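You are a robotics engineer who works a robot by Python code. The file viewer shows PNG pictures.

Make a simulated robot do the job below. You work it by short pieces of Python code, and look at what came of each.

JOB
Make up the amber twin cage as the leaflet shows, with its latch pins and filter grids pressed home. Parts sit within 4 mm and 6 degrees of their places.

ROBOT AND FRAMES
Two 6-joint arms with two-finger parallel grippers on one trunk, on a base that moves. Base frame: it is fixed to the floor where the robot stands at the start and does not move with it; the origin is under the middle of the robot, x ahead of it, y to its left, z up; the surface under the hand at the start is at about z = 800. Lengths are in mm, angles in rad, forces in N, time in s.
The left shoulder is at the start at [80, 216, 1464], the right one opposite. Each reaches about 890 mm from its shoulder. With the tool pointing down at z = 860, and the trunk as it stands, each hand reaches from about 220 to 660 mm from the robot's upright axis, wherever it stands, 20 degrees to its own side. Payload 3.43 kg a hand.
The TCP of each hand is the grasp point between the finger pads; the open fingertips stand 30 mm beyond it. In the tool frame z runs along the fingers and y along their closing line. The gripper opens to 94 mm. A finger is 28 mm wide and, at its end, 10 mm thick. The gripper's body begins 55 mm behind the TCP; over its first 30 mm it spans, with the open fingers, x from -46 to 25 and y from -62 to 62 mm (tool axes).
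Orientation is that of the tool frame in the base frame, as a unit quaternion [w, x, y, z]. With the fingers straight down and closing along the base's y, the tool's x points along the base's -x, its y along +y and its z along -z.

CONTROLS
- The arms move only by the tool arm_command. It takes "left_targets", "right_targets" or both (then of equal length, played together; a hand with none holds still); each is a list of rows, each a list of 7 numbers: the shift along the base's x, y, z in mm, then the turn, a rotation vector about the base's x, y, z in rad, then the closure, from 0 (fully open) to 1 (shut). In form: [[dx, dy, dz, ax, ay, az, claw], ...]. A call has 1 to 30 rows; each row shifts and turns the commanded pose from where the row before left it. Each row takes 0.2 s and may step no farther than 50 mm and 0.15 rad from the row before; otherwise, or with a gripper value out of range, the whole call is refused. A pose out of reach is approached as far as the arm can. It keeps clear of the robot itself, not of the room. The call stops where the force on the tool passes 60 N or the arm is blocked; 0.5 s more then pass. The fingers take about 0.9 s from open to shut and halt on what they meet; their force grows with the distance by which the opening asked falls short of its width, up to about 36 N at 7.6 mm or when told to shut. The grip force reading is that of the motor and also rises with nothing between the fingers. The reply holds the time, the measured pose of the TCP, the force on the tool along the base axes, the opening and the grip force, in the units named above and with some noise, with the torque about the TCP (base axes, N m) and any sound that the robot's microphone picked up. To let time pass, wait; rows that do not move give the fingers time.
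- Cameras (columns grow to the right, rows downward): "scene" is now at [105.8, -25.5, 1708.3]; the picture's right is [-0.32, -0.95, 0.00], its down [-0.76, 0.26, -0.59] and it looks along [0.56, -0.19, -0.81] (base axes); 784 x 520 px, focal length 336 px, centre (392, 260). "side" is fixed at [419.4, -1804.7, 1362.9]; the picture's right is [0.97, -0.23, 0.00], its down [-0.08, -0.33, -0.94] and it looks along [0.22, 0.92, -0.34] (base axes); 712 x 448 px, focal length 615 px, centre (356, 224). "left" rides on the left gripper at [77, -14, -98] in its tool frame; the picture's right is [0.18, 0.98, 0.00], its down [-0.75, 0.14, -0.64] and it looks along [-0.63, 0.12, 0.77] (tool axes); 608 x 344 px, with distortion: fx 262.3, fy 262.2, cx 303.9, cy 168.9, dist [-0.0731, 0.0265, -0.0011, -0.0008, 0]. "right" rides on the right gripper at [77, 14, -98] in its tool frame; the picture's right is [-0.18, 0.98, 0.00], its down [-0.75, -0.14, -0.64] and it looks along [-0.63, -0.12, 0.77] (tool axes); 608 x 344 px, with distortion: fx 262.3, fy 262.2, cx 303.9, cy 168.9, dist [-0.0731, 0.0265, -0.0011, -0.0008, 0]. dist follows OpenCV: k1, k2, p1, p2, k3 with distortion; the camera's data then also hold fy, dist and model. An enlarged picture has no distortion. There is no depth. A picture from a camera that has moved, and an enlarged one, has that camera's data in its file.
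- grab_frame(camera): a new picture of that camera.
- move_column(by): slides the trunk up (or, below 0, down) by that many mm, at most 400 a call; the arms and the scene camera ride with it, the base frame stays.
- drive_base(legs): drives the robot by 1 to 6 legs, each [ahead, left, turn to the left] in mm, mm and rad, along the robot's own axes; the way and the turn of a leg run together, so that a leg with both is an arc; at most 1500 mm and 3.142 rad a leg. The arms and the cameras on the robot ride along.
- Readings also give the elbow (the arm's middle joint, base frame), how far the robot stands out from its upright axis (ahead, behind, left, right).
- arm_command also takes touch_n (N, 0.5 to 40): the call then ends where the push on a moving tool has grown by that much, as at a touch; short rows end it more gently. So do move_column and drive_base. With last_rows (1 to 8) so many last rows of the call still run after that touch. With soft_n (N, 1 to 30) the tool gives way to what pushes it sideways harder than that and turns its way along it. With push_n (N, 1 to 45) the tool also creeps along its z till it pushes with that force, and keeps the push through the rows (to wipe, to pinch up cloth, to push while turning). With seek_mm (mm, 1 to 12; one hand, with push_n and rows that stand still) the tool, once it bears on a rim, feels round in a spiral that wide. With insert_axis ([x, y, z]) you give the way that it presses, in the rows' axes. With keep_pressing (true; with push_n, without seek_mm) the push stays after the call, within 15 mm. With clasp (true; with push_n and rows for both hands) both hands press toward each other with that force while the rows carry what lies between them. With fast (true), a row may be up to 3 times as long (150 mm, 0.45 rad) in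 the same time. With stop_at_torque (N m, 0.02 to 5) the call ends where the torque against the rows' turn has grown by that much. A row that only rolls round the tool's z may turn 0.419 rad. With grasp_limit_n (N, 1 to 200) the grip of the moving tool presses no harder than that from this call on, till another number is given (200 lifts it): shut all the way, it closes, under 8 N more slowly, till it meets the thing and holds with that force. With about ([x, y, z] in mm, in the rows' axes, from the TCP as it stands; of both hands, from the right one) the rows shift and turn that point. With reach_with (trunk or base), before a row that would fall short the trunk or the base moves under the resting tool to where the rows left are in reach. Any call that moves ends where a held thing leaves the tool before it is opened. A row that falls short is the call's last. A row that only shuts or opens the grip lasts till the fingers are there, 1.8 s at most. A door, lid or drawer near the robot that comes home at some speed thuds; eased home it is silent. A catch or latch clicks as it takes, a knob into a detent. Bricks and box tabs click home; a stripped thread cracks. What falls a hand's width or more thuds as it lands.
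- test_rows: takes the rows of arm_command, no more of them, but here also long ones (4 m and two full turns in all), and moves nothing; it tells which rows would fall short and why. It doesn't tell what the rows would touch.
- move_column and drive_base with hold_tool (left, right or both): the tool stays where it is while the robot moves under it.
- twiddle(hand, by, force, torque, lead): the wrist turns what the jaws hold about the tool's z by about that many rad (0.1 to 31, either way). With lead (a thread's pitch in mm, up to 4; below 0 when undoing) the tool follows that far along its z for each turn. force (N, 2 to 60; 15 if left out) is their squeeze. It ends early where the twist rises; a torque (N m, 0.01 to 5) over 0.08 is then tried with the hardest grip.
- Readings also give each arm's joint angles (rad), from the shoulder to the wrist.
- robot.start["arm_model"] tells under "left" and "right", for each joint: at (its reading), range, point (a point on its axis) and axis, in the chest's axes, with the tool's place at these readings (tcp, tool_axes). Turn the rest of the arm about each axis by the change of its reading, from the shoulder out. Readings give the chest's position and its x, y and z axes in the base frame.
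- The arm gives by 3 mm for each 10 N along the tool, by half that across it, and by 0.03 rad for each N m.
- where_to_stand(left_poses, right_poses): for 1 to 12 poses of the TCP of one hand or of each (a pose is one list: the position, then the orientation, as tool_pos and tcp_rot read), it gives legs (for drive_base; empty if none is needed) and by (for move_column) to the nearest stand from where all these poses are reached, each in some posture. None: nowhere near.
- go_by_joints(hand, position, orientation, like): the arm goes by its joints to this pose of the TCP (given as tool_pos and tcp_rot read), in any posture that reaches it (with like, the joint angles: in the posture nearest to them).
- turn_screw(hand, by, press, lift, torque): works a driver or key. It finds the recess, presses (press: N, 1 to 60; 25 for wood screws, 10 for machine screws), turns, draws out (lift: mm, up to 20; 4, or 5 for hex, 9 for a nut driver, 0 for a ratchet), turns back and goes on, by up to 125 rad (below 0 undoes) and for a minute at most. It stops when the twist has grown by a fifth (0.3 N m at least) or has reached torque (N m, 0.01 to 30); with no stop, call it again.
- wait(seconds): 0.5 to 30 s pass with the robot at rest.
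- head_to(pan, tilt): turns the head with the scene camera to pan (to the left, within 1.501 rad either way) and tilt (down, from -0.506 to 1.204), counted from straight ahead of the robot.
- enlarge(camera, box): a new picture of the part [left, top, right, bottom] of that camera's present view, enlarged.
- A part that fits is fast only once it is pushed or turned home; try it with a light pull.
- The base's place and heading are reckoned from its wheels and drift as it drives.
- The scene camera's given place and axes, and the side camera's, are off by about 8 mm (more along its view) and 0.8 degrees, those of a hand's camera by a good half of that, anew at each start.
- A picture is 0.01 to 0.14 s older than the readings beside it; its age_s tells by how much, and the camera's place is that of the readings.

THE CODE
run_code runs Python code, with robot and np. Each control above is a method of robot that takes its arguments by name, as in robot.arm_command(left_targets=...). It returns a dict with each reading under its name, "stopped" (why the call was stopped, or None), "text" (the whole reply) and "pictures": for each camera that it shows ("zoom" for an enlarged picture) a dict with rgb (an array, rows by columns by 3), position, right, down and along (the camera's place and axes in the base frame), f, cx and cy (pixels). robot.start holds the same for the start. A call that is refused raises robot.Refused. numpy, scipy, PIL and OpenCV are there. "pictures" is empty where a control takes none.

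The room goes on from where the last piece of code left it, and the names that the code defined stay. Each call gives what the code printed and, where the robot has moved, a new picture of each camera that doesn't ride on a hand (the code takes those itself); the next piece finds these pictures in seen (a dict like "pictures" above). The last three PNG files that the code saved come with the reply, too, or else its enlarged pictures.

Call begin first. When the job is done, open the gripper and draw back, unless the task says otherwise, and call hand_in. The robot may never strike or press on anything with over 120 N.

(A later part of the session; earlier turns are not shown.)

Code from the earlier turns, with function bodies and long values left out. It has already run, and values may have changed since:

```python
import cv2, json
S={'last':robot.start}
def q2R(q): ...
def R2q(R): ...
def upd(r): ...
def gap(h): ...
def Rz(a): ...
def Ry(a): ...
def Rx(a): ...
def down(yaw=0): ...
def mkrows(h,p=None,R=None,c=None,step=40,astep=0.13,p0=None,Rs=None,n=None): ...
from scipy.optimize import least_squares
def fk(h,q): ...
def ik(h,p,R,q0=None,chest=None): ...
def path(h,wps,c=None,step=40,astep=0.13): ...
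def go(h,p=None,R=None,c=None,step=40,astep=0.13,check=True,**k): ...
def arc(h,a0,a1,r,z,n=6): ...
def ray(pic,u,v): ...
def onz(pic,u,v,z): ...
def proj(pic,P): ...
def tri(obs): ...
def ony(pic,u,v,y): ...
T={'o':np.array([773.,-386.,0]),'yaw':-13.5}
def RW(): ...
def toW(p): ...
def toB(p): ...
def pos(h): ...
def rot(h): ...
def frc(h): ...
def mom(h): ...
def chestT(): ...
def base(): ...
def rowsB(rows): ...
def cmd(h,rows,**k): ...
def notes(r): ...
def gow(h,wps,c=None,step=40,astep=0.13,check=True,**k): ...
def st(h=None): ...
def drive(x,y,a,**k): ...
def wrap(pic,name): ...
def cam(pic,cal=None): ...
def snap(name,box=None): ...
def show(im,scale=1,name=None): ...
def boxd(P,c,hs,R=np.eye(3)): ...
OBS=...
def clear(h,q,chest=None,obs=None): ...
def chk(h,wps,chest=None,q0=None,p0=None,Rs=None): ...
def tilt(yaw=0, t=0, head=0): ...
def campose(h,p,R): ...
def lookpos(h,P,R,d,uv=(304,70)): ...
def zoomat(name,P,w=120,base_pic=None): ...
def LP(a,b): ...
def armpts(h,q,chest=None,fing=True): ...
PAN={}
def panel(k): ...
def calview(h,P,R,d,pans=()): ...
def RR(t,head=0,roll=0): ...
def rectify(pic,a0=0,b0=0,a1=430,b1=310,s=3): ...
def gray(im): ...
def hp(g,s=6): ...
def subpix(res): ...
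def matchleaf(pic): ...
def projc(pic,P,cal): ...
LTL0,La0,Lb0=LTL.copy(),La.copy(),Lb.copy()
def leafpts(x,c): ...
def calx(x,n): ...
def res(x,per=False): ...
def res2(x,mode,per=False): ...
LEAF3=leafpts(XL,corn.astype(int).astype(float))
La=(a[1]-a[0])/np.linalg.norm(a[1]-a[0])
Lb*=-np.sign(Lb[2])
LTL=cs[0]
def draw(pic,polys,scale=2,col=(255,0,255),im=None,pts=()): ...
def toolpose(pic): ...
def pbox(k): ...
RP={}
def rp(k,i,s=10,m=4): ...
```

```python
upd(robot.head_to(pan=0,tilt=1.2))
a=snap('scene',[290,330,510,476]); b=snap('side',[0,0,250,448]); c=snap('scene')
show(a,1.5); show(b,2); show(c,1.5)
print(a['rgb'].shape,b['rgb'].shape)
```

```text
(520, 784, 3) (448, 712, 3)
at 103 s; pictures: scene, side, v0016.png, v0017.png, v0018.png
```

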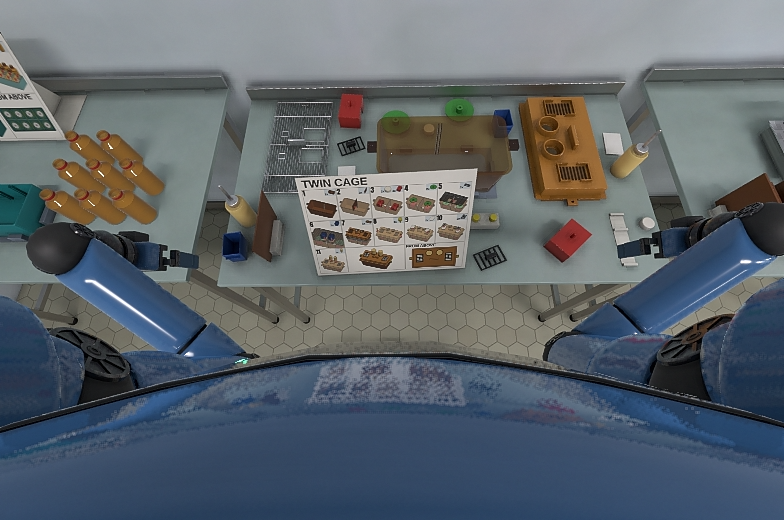

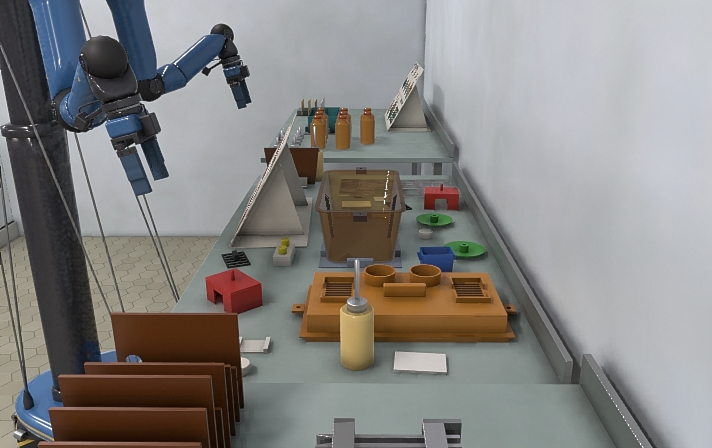

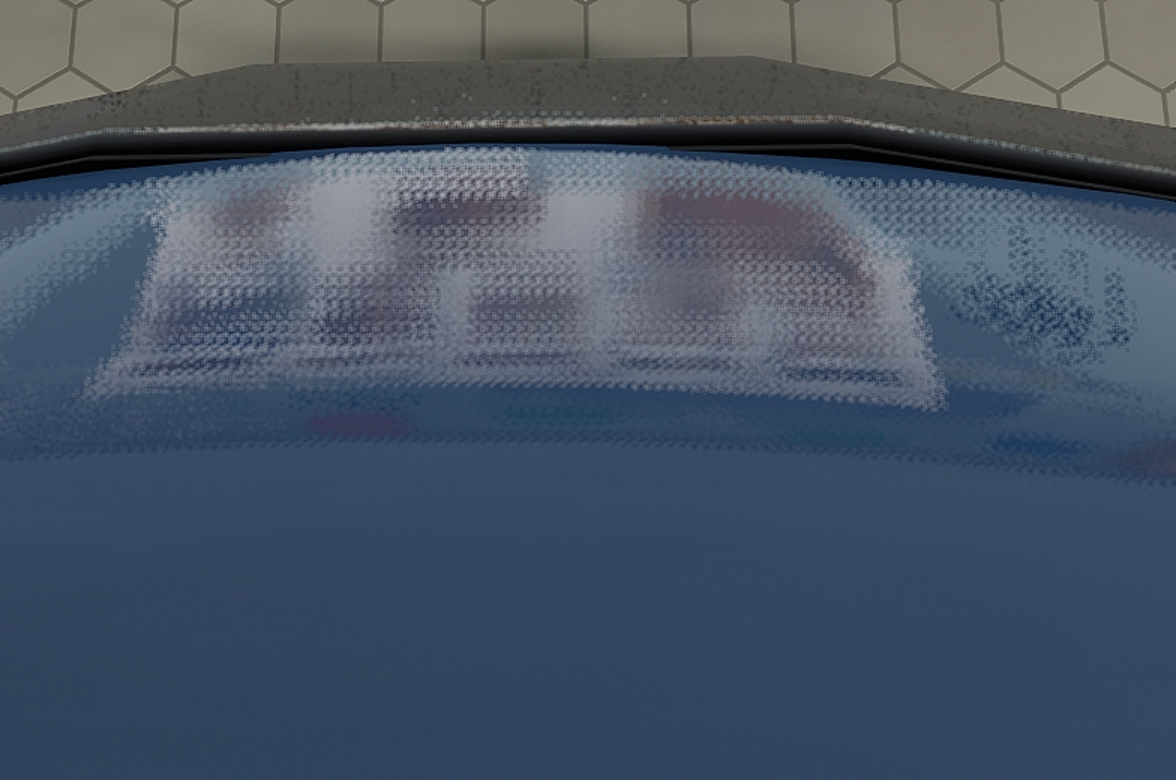

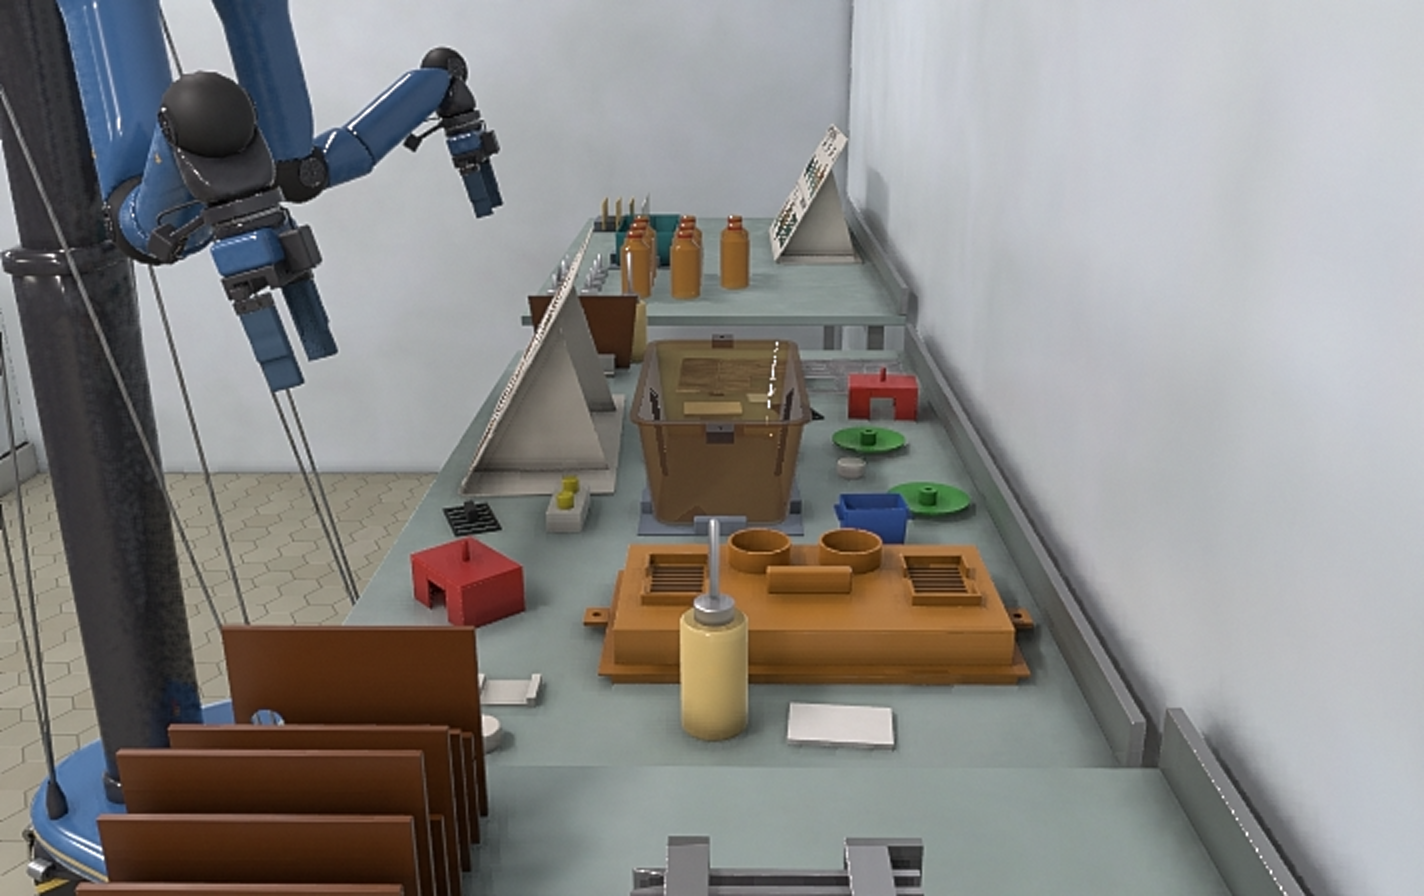

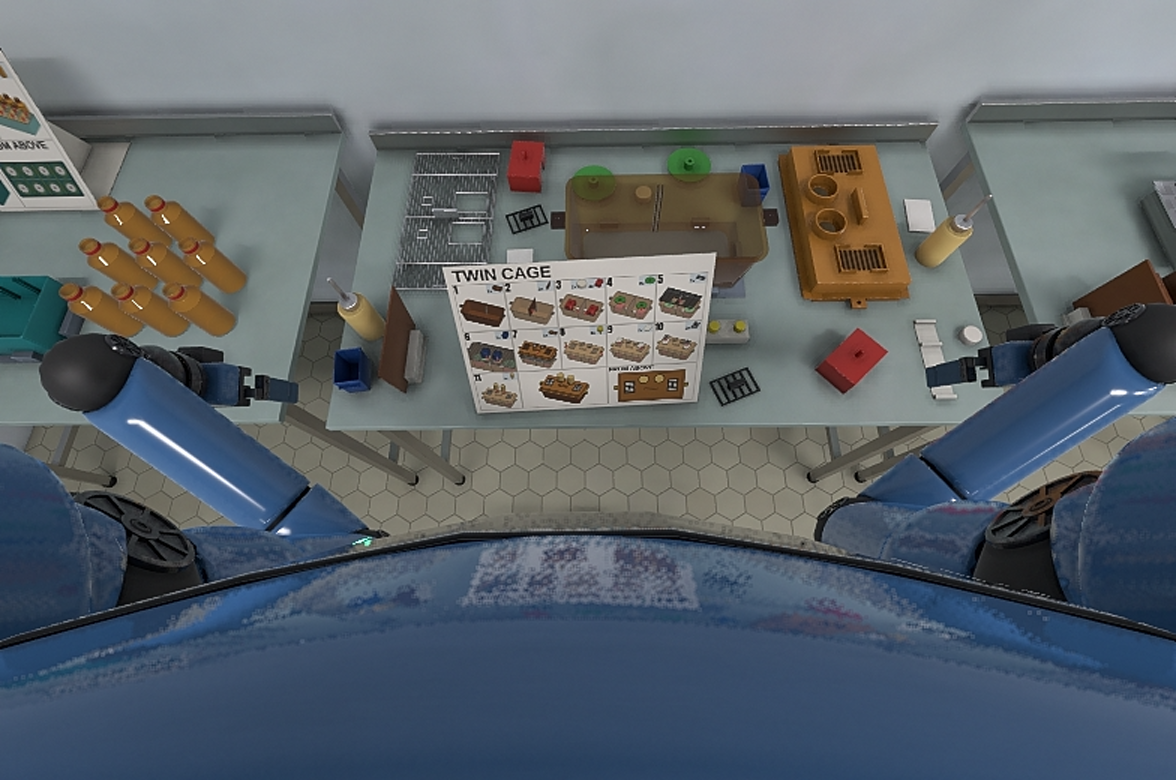

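```python
for n,(u,v,z) in dict(legL=(460,481,0),legR=(812,479,0),legL2=(413,481,0),legR2=(857,478,0),FL=(326,429,800),Fm=(700,424,800),FR=(940,423,800),BL=(377,150,800),BR=(925,140,800)).items():
    print(n,onz(c,u/1.5,v/1.5,z).round())
upd(robot.head_to(pan=0,tilt=0.95))
def grid(pic,z,x0,x1,y0,y1,stp=50,scale=2):
    im=cv2.resize(np.ascontiguousarray(pic['rgb']),None,fx=scale,fy=scale,interpolation=cv2.INTER_CUBIC); return im
A1=zoomat('scene',[0,0,900],170); A2=zoomat('scene',[-230,520,860],140); A3=zoomat('scene',[110,380,810],150)
show(A1,2); show(A2,1.5); show(A3,1.5)
```

```text
legL [-325.  602.    0.]
legR [-345. -595.    0.]
legL2 [-321.  764.    0.]
legR2 [-345. -747.    0.]
FL [-370.  653.  800.]
Fm [-377.  -57.  800.]
FR [-386. -506.  800.]
BL [320. 644. 800.]
BR [ 306. -654.  800.]
at 104 s; pictures: scene, side, v0019.png, v0020.png, v0021.png
```

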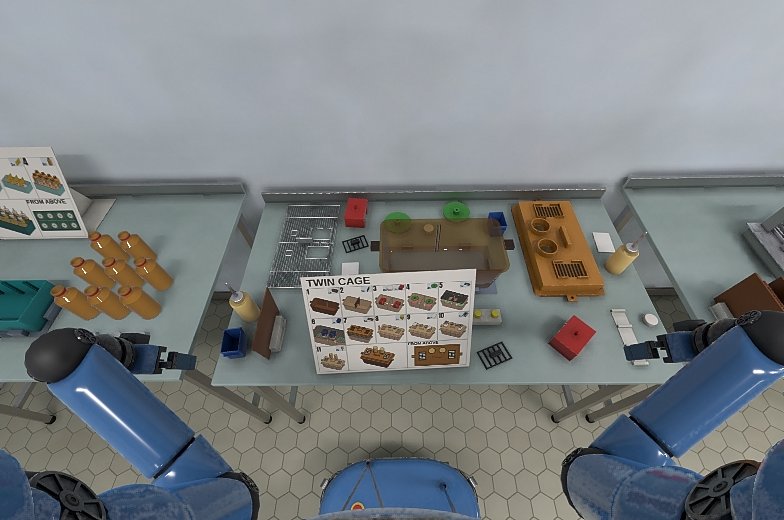

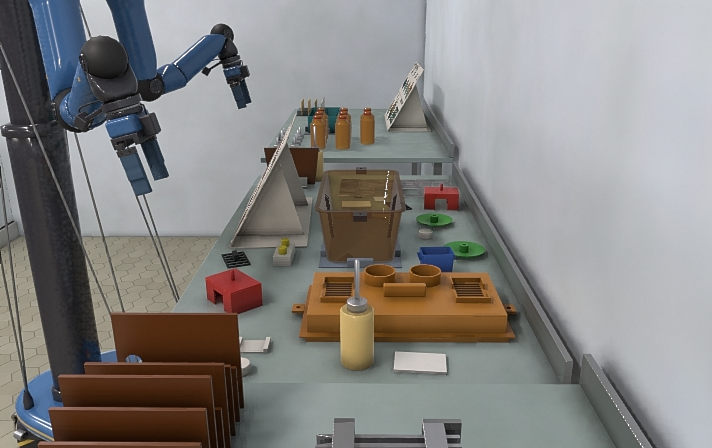

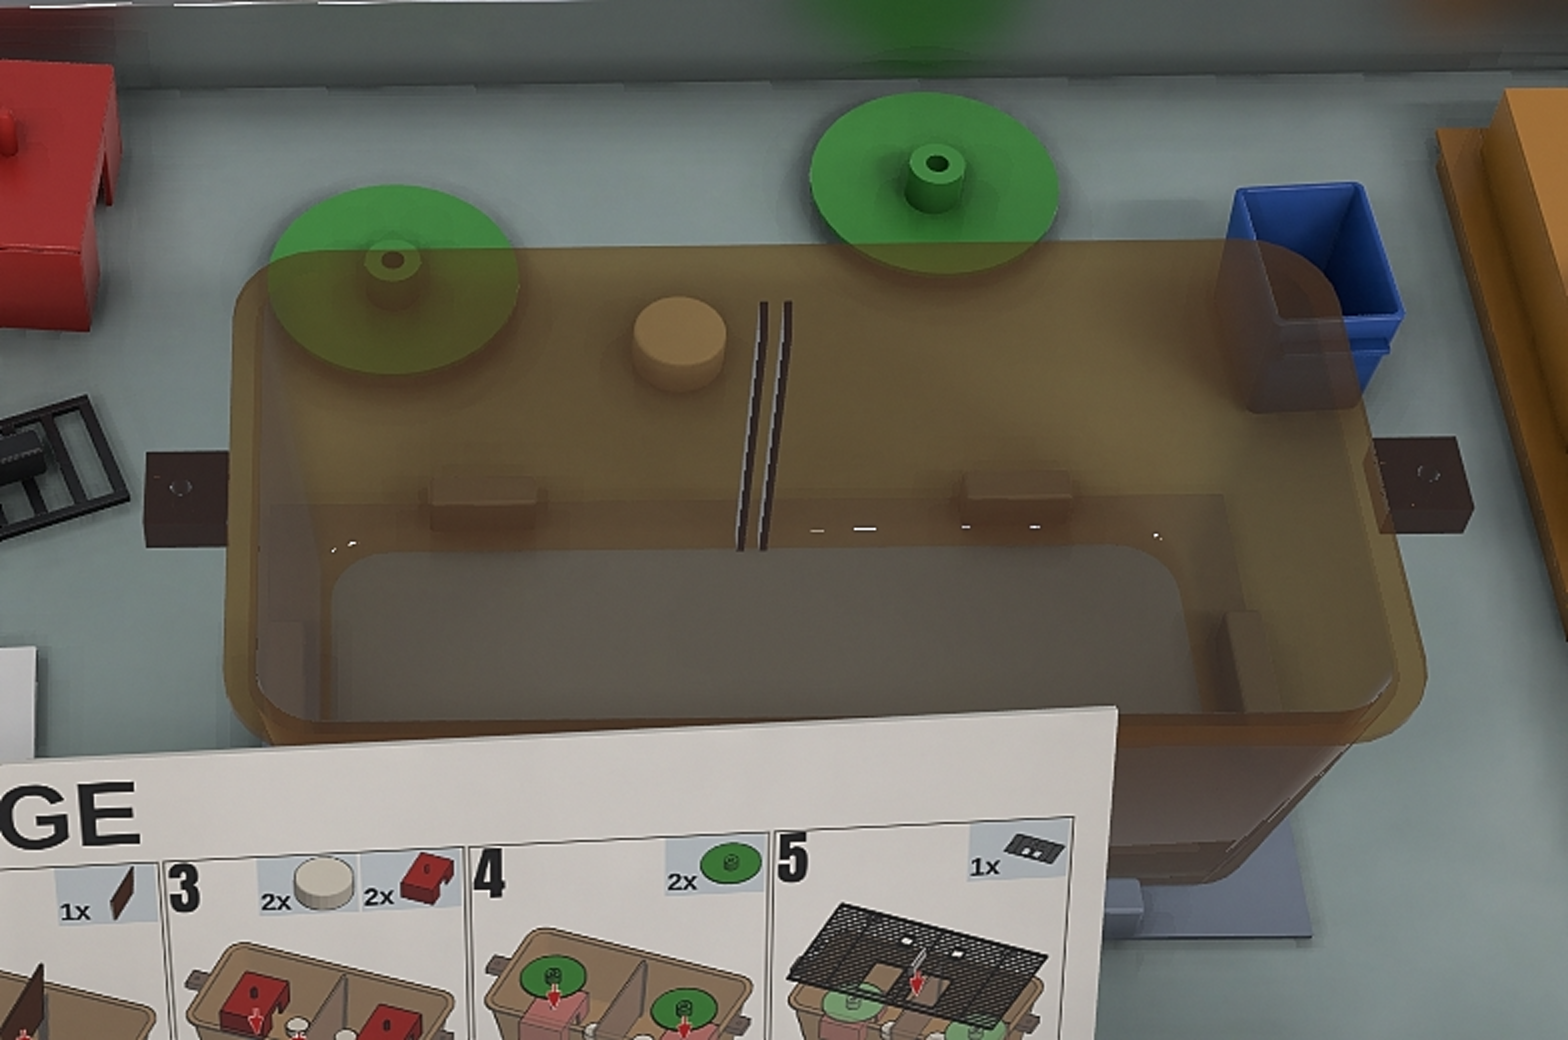

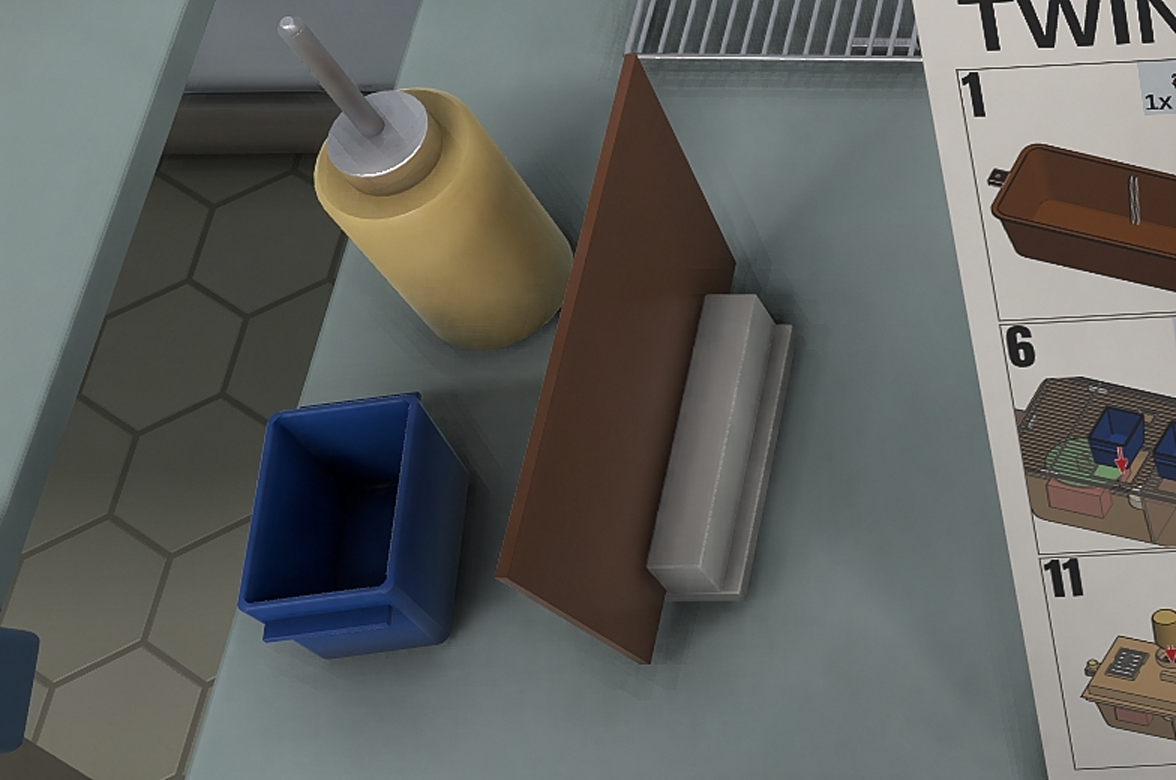

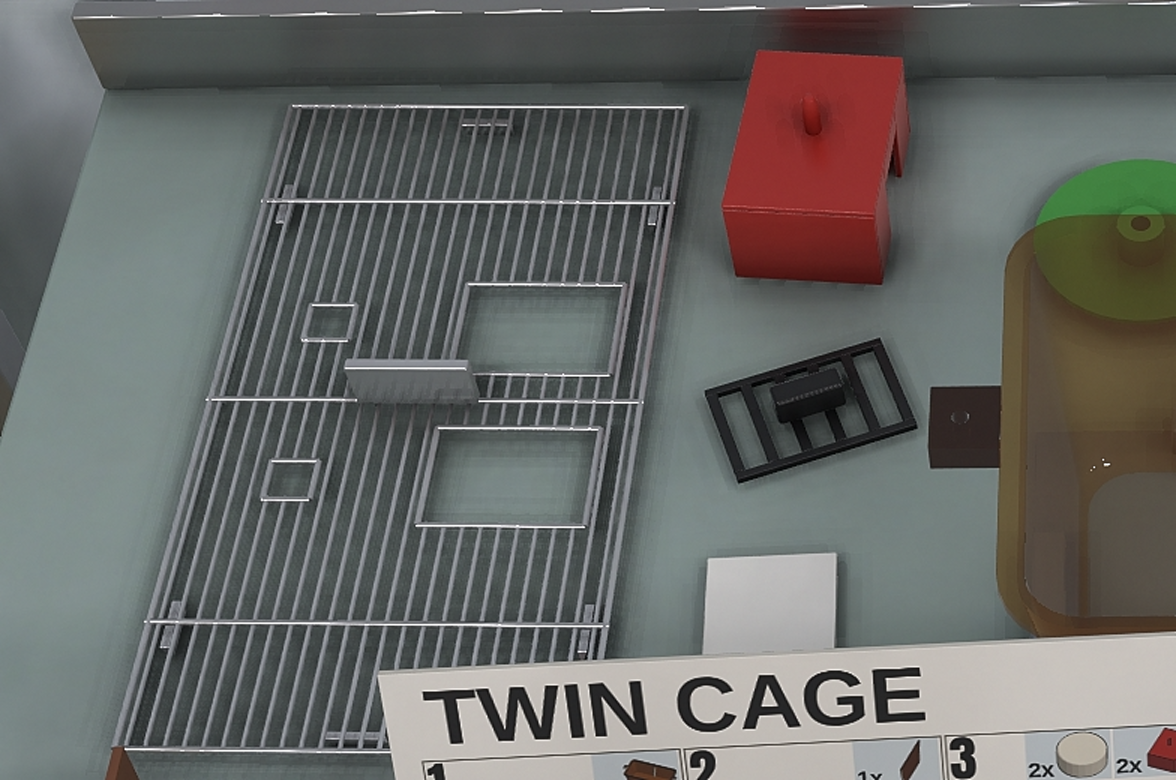

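```python
def px(u,v,s): return (u+0.5)/s-0.5,(v+0.5)/s-0.5
def ortho(pic,z,c,half=60,s=6,yaw=0,tick=10,hv=None):
    hv=hv or half; n=int(2*half*s); m=int(2*hv*s)
    B,A=np.meshgrid(hv-(np.arange(m))/s,half-(np.arange(n))/s); R=Rz(yaw)
    P=np.c_[A.ravel(),B.ravel(),np.zeros(n*m)]@R.T+[c[0],c[1],z]
    uv=proj(pic,P).astype(np.float32).reshape(n,m,2)
    im=cv2.remap(np.ascontiguousarray(pic['rgb']),uv[...,0],uv[...,1],cv2.INTER_CUBIC)
    if tick:
        c0,c1=(c[0],c[1]) if yaw==0 else (0,0)
        for x in np.arange(np.ceil((c0-half)/tick)*tick,c0+half,tick):
            r=int(round((c0+half-x)*s)); cv2.line(im,(0,r),(8,r),(255,255,0),1); cv2.putText(im,str(int(x)),(10,r+4),0,0.38,(255,255,0),1)
            for y in np.arange(np.ceil((c1-hv)/tick)*tick,c1+hv,tick):
                q=int(round((c1+hv-y)*s)); cv2.circle(im,(q,r),1,(255,255,0),-1)
        for i,y in enumerate(np.arange(np.ceil((c1-hv)/tick)*tick,c1+hv,tick)):
            q=int(round((c1+hv-y)*s)); cv2.line(im,(q,0),(q,8),(255,255,0),1); cv2.putText(im,str(int(y)),(q-12,20+12*(i%2)),0,0.38,(255,255,0),1)
    return im
for z in [925,935,945]: print(z,onz(A2,*px(631,56,1.5),z).round(1),onz(A2,*px(502,577,1.5),z).round(1))
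print('bottom',onz(A2,*px(650,662,1.5),804).round(1),onz(A2,*px(735,262,1.5),804).round(1))
print('bottle',onz(A2,*px(495,275,1.5),800).round(1))
for z in [930,940]: print('tabs',onz(A1,*px(180,487,2),z).round(1),onz(A1,*px(1428,473,2),z).round(1))
OBS['table']=([-27,0,785],[350,650,15],np.eye(3))
OBS['tub']=([0,0,875],[100,190,72],np.eye(3))
OBS['botL']=([-160,598,900],[28,28,100],np.eye(3))
OBS['botR']=([30,-615,900],[28,28,100],np.eye(3))
OBS['div']=([-235,500,868],[92,4,70],np.eye(3))
OBS['top']=([95,-420,840],[195,105,40],np.eye(3))
def look(h,P,R,d,uv=(304,70),w=200,mind=25,force=False):
    tp=lookpos(h,P,R,d,uv); e,ww,q=chk(h,[(tp,R)])
    if e>1 or (ww and min(ww.values())<mind and not force): raise Exception(('no',tp.round(),e,ww,q))
    go(h,tp,R); upd(robot.wait(seconds=0.5)); b=snap(h); return zoomat(h,P,w,b)
D1=look('left',[-235,540,890],RR(15,0,0),330,w=330); st('left')
D2=look('left',[-235,540,890],RR(15,-60,0),330,w=330); st('left')
show(D1,2); show(D2,2)
```

```text
925 [-137.3  505.5  925. ] [-317.3  508.5  925. ]
935 [-143.3  501.1  935. ] [-321.1  504.1  935. ]
945 [-149.3  496.7  945. ] [-324.8  499.7  945. ]
bottom [-302.4  505.4  804. ] [-153.8  502.9  804. ]
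bottle [-154.9  592.5  800. ]
tabs [  0.5 204.7 930. ] [  -5.8 -205.2  930. ]
tabs [ -7.2 204.  940. ] [ -13.4 -200.8  940. ]
left p [-318.1  534.2 1088.7] z [ 0.258 -0.005 -0.966] yaw 0.1 F [ 0.3 -0.3 -0.1] M [0.01 0.02 0.01] gap 94.2 gf 0.0 j [ 0.52  0.04  0.    2.09  0.14 -1.9  -0.46]
stopped None t 105.7 base [-750.8  150.8   -0.1] chestz 1508.2
Traceback (most recent call last):
  File "code27", line 33, in <module>
    D2=look('left',[-235,540,890],RR(15,-60,0),330,w=330); st('left')
  File "code27", line 30, in look
    if e>1 or (ww and min(ww.values())<mind and not force): raise Exception(('no',tp.round(),e,ww,q))
                                                            ^^^^^^^^^^^^^^^^^^^^^^^^^^^^^^^^^^^^^^^^^
Exception: ('no', array([-282.,  610., 1088.]), 10.1, {}, array([ 0.69,  0.34,  0.  ,  1.66,  0.29, -2.01, -1.6 ]))
at 106 s; pictures: scene, side, 325_zoom.png
```

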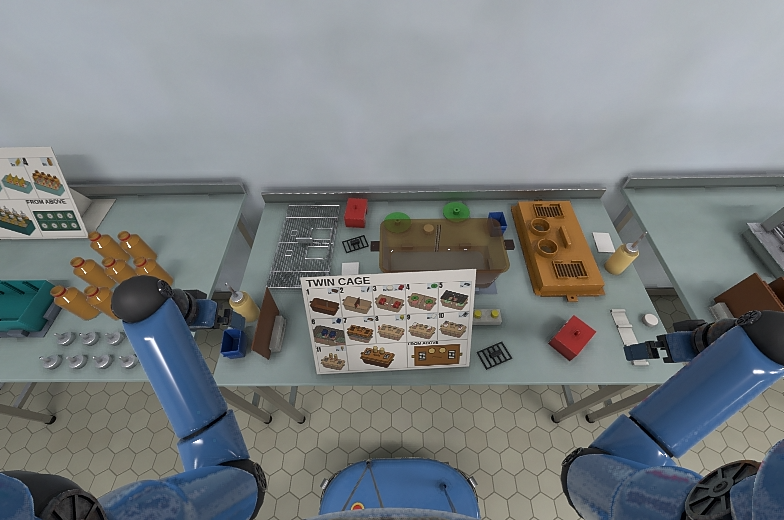

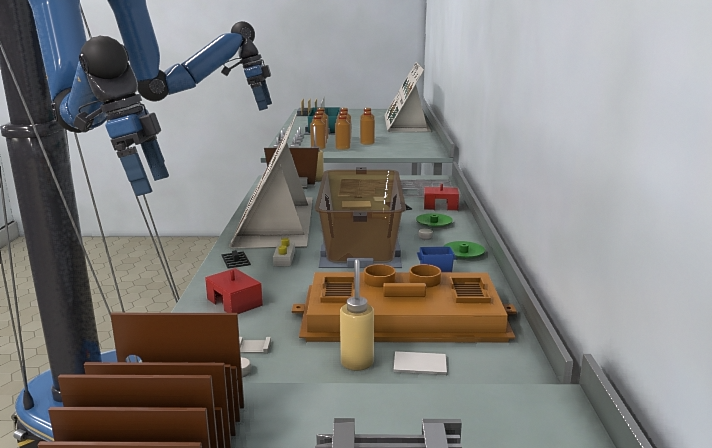

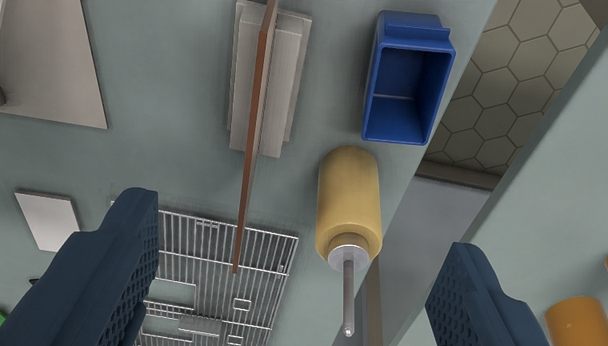

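```python
D2=look('left',[-235,540,880],RR(35,-45,0),370,w=300); st('left')
D3=look('left',[-235,540,880],RR(35,25,0),370,w=300); st('left')
show(D1,2); show(D2,2); show(D3,2)
```

```text
left p [-368.2  661.3 1060.9] z [ 0.408 -0.402 -0.82 ] yaw -44.8 F [0.1 0.8 0.5] M [-0.02 -0.    0.  ] gap 94.2 gf 0.0 j [ 1.06  0.24  0.    1.65  0.65 -1.98 -1.6 ]
stopped None t 108.1 base [-750.8  150.7   -0.1] chestz 1507.8
Traceback (most recent call last):
  File "code28", line 3, in <module>
    D3=look('left',[-235,540,880],RR(35,25,0),370,w=300); st('left')
  File "code27", line 31, in look
    go(h,tp,R); upd(robot.wait(seconds=0.5)); b=snap(h); return zoomat(h,P,w,b)
    ~~^^^^^^^^
  File "code4", line 11, in go
    return gow(h,[(p,R)],c,step,astep,check,**k)
  File "code11", line 35, in gow
    if 'fall short' in t: raise Exception(t)
                          ^^^^^^^^^^^^^^^^^^
Exception: left hand would fall short: row 6, 7, 8, 9, 10 (row 6: the arm would meet the robot's body; short by 13.0 mm and 0.07 rad; another posture of the arm reaches the last pose; with reach_with the robot looks for a place from which the rows are in reach)
at 108 s; pictures: scene, side, 331_zoom.png
```

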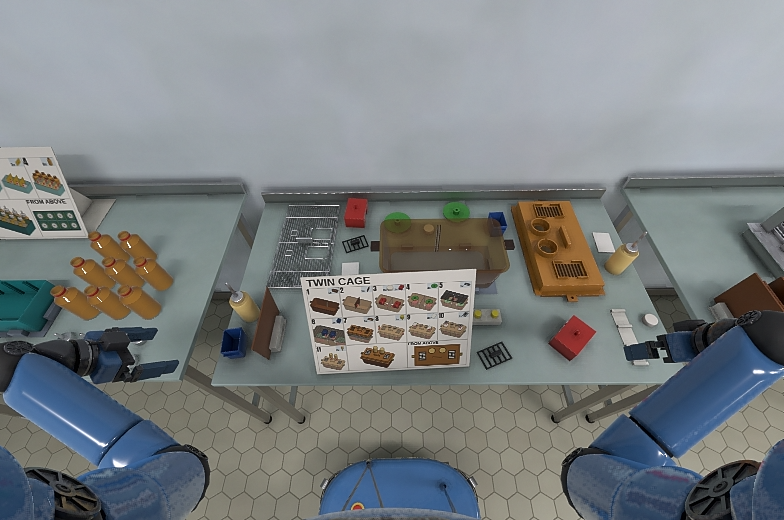

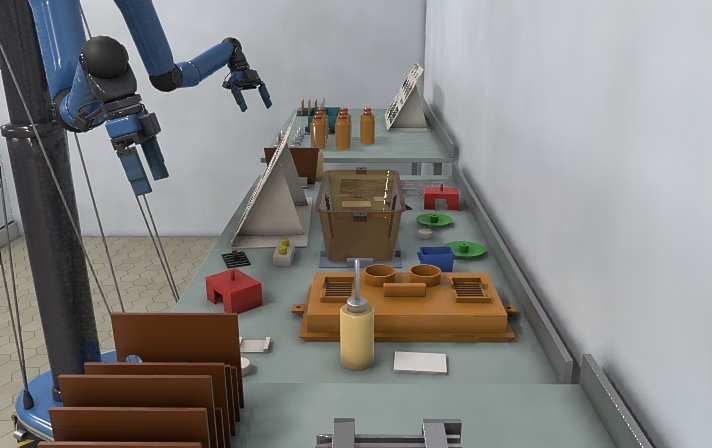

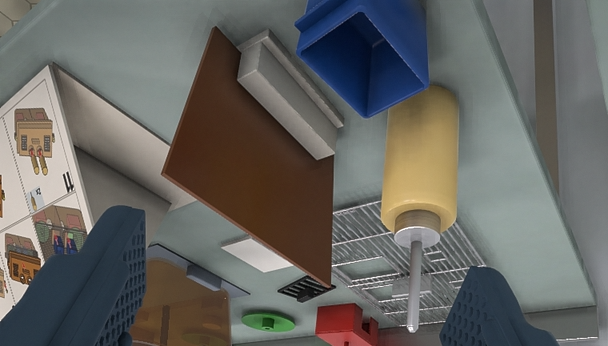

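```python
show(D1,2); show(D2,2)
```

```text
at 108 s; pictures: v0022.png, v0023.png
```

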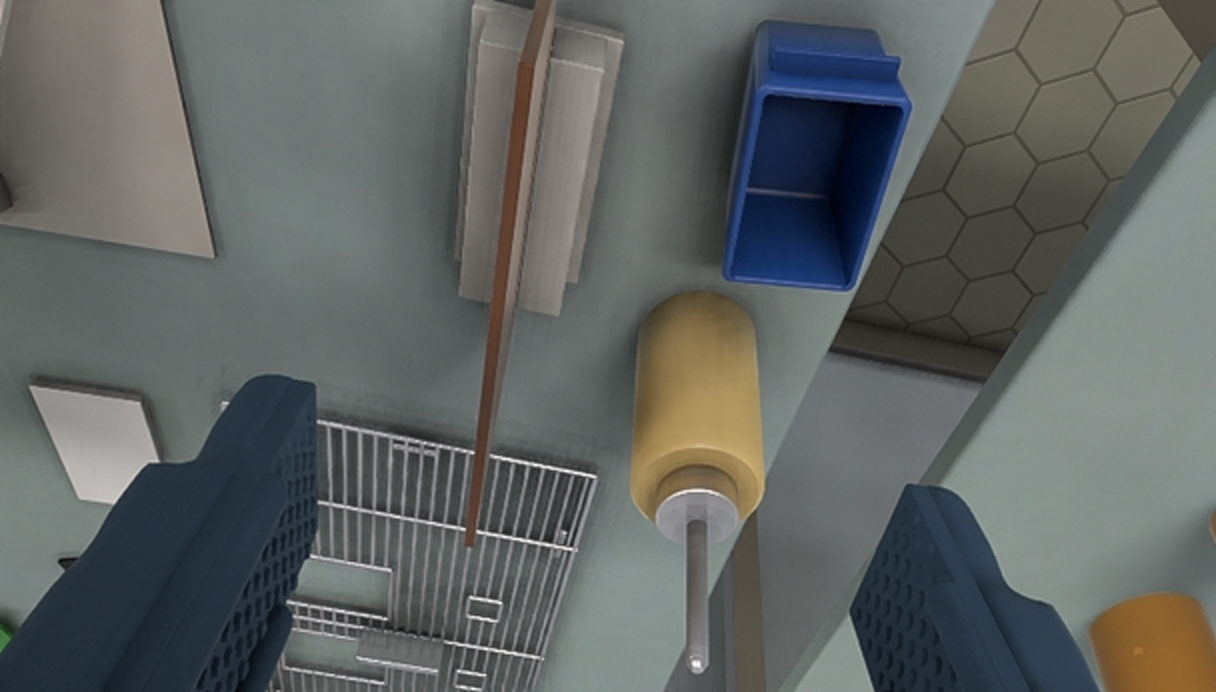

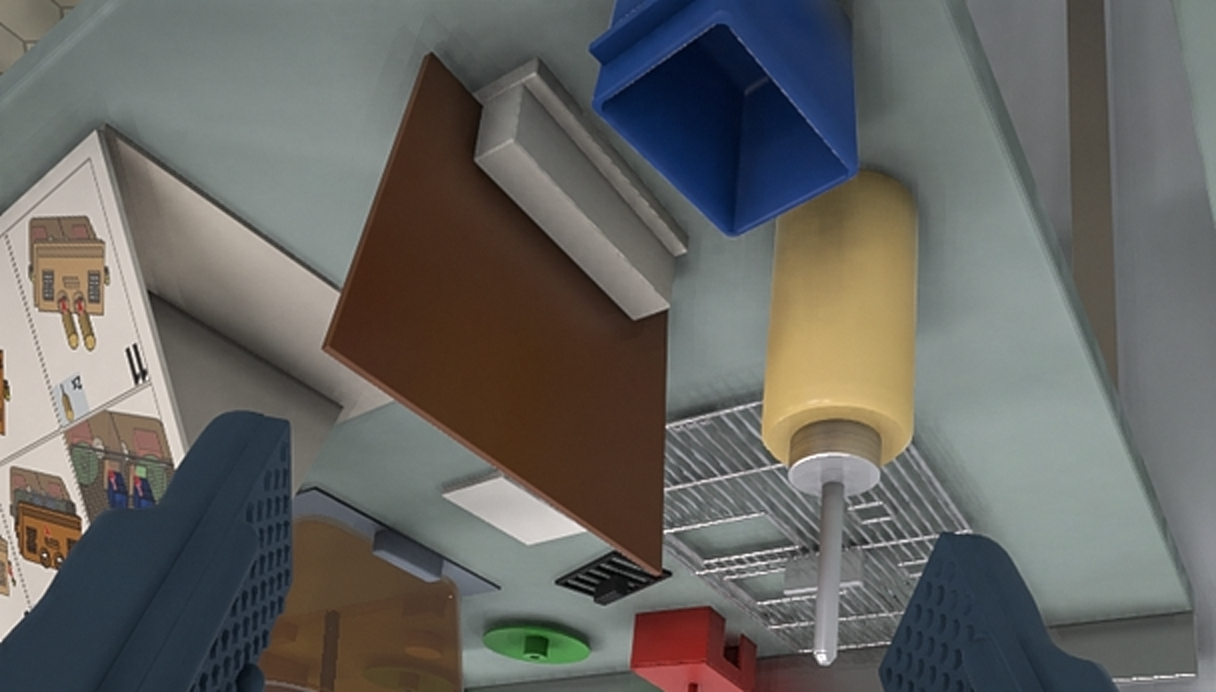

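```python
def T3(name,*obs):
    X,e=tri([(p,*px(u,v,s)) for p,u,v,s in obs]); print(name,X.round(1),e); return X
T3('div top front',(D1,525,64,2),(D2,326,348,2),(A2,502,577,1.5))
T3('div top back',(D1,470,547,2),(D2,659,575,2),(A2,631,56,1.5))
T3('div bot front',(D2,429,53,2),(A2,646,662,1.5))
T3('bottle tip',(D1,697,668,2),(D2,823,661,2),(A2,289,23,1.5))
T3('bottle cap',(D1,697,518,2),(D2,833,479,2),(A2,377,130,1.5))
T3('hop FR',(D1,757,87,2),(D2,592,106,2),(A2,393,592,1.5))
T3('hop FL',(D1,914,99,2),(D2,722,8,2),(A2,236,611,1.5))
T3('hop BR',(D1,724,283,2),(D2,732,239,2),(A2,420,393,1.5))
T3('hop BL',(D1,853,291,2),(D2,861,174,2),(A2,269,412,1.5))
T3('holder base',(D1,625,38,2),(D2,538,58,2))
T3('paper corner',(D1,141,399,2),(D2,497,474,2))
T3('paper corner2',(D1,30,386,2),(D2,443,495,2))
```

```text
div top front [-320.   505.6  932.6] [0.51, 0.33, 0.44]
div top back [-140.9  503.5  932.6] [0.96, 0.69, 1.36]
div bot front [-304.3  505.   808.4] [0.34, 0.34]
bottle tip [-158.6  590.3  985.7] [0.92, 0.49, 0.94]
bottle cap [-158.3  590.3  915. ] [1.16, 0.66, 0.7]
hop FR [-295.1  573.6  857.2] [0.3, 0.71, 0.89]
hop FL [-301.9  622.1  858.2] [0.41, 0.35, 0.46]
hop BR [-226.5  582.1  857.1] [1.32, 0.37, 1.03]
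hop BL [-233.2  630.4  857.9] [0.69, 0.25, 0.51]
holder base [-279.5  532.1  802.9] [0.9, 0.9]
paper corner [-69.1 322.7 810.5] [1.4, 1.4]
paper corner2 [-60.8 265.5 807.9] [0.4, 0.4]
at 108 s; pictures: none, as the robot has not moved
```

```python
OBS['botL']=([-158,590,893],[28,28,93],np.eye(3)); OBS['div']=([-230,504.5,868],[90,3,65],np.eye(3))
def parkpose(h,out=0.7):
    s=1 if h=='left' else -1
    q=np.array([out,0.05,0,2.25,0,-1.55,0]); p,R,pts=fk(h,q); c,Rc=chestT()
    return c+Rc@p,Rc@R
for h in ['left','right']:
    p,R=parkpose(h); print(h,p.round(),R[:,2].round(2),chk(h,[(p,R)]))
    go(h,p,R)
def reg(pan=None,tl=1.0,apply=True,verbose=True):
    global T
    b=base(); L=LP(213,150)
    if pan is None: pan=np.arctan2(L[1]-b[1],L[0]-b[0]-60)-np.radians(b[2])
    upd(robot.head_to(pan=float(np.clip(pan,-1.4,1.4)),tilt=tl)); upd(robot.wait(seconds=0.5))
    full=snap('scene'); uv=proj(full,[LP(0,0),LP(427,0),LP(0,308),LP(427,308)])
    l,t=np.maximum(uv.min(0)-8,0); r,bt=np.minimum(uv.max(0)+8,[784,520])
    pic=snap('scene',[l,t,r,bt]); o=matchleaf2(pic)
    if len(o)<25: print('reg failed',len(o)); return
    ids=list(o); U=np.array([o[i] for i in ids]); P=LEAF3[ids]
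    def f(x):
        Q=(P-L)@Rz(x[2]).T+L+[x[0],x[1],0]; uv,z=projc(pic,Q,None); return ((uv-U)*(z/pic['f'])[:,None]).ravel()
    s=least_squares(f,np.zeros(3),loss='soft_l1',f_scale=0.5); x=s.x
    if verbose: print('reg n',len(o),'shift',x.round(2),'rms',f(x).std().round(2))
    if apply:
        Rn=Rz(T['yaw']+x[2]); o_=toB(L+[x[0],x[1],0])-Rn@L
        T={'o':o_,'yaw':T['yaw']+x[2]}
    return x
_L0=(LTL0,La0,Lb0)
def matchleaf2(pic):
    global LTL,La,Lb
    keep=(LTL,La,Lb); LTL,La,Lb=_L0
    try: return matchleaf(pic)
    finally: LTL,La,Lb=keep
reg(apply=False)
drive(-570,70,0)
reg(); st(); print(S['last']['stands out'])
```

```text
left [-317.  657. 1182.] [ 0.52  0.44 -0.73] (0.0, {}, array([ 0.7 ,  0.05,  0.  ,  2.25, -0.  , -1.55,  0.  ]))
right [-323. -362. 1182.] [ 0.52 -0.44 -0.73] (0.0, {}, array([ 0.7 ,  0.05,  0.  ,  2.25, -0.  , -1.55,  0.  ]))
reg n 278 shift [-0.05  0.02 -0.02] rms 0.14
drove [-565.7   69.2   -0.4] None
reg n 278 shift [ 1.83 -0.41 -0.02] rms 0.12
left p [-135.8  574.9 1181.8] z [ 0.522  0.434 -0.734] yaw 39.6 F [-0.3  0.9  0.7] M [0.02 0.03 0.01] gap 94.2 gf 0.1 j [ 0.7   0.05  0.    2.25  0.   -1.55 -0.  ]
right p [-140.4 -442.1 1182.2] z [ 0.522 -0.441 -0.73 ] yaw -40.4 F [-0.5 -0.4 -0.5] M [0.01 0.   0.01] gap 93.8 gf 0.1 j [ 0.7   0.05  0.    2.25  0.   -1.55  0.  ]
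stopped None t 119.0 base [-567.2   69.3   -0.4] chestz 1508.7
[490.0, 410.0, 572.0, 572.0]
at 119 s; pictures: scene, side, 341_zoom.png, 346_zoom.png
```

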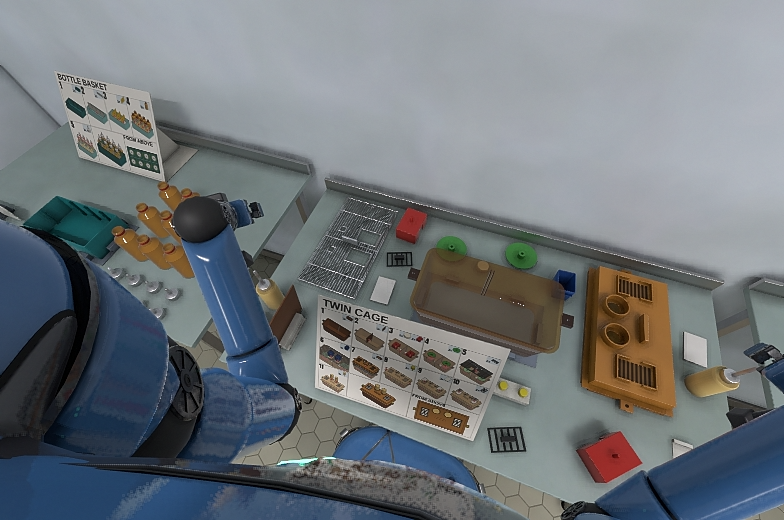

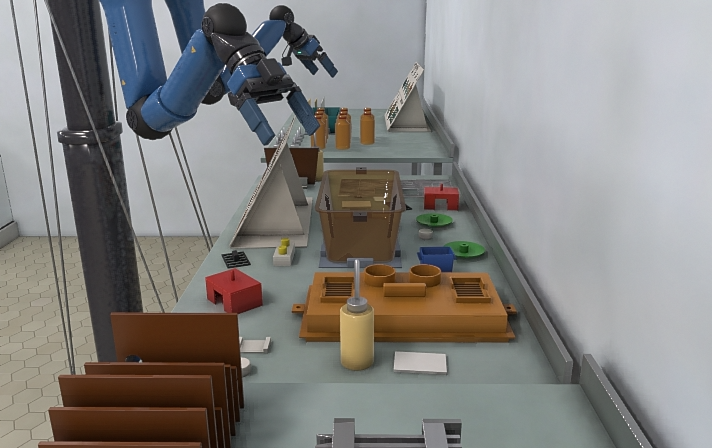

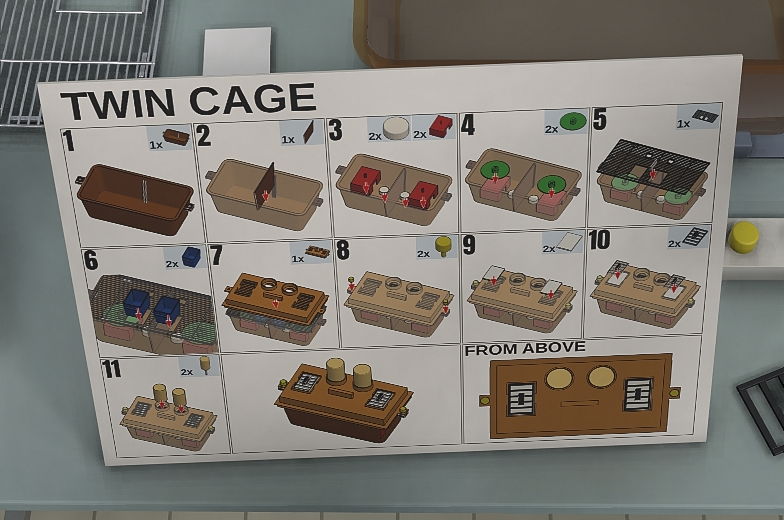

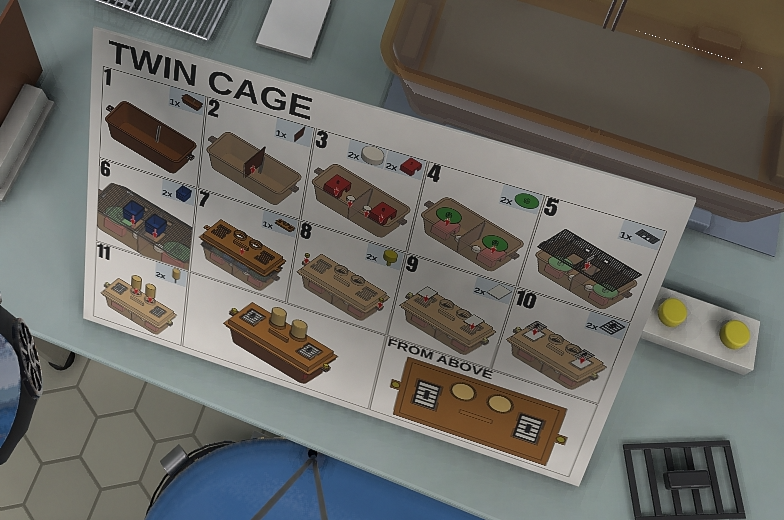

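```python
def view(h,tp,R,P=None,w=None,mind=25,via=()):
    wps=list(via)+[(tp,R)]; e,ww,q=chk(h,wps)
    if e>1 or (ww and min(ww.values())<mind): raise Exception(('no',np.round(tp),e,ww,q))
    gow(h,wps); upd(robot.wait(seconds=0.5)); b=snap(h)
    return b if P is None else zoomat(h,P,w,b)
V1=view('left',[30,130,1100],tilt(0,8),via=[([0,420,1150],tilt(0,15))]); 
V1a=zoomat('left',[0,205,930],102); V1b=zoomat('left',[0,0,880],250)
V2=view('left',[10,0,1100],tilt(0,10))
V2b=zoomat('left',[0,0,880],250)
V2c=zoomat('left',[0,-205,930],102); V2a=zoomat('left',[0,205,930],102)
st('left'); show(V1,2); show(V2,2); show(V2b,2)
```

```text
left p [   9.7   -1.7 1099.4] z [ 0.171 -0.    -0.985] yaw -0.3 F [-0.3  0.4  0.1] M [ 0.02 -0.01  0.  ] gap 94.2 gf 0.0 j [-0.55  0.59  0.    1.33 -0.09 -1.77  0.52]
stopped None t 124.9 base [-567.2   69.3   -0.4] chestz 1507.4
at 125 s; pictures: scene, side, v0024.png, v0025.png, v0026.png
```

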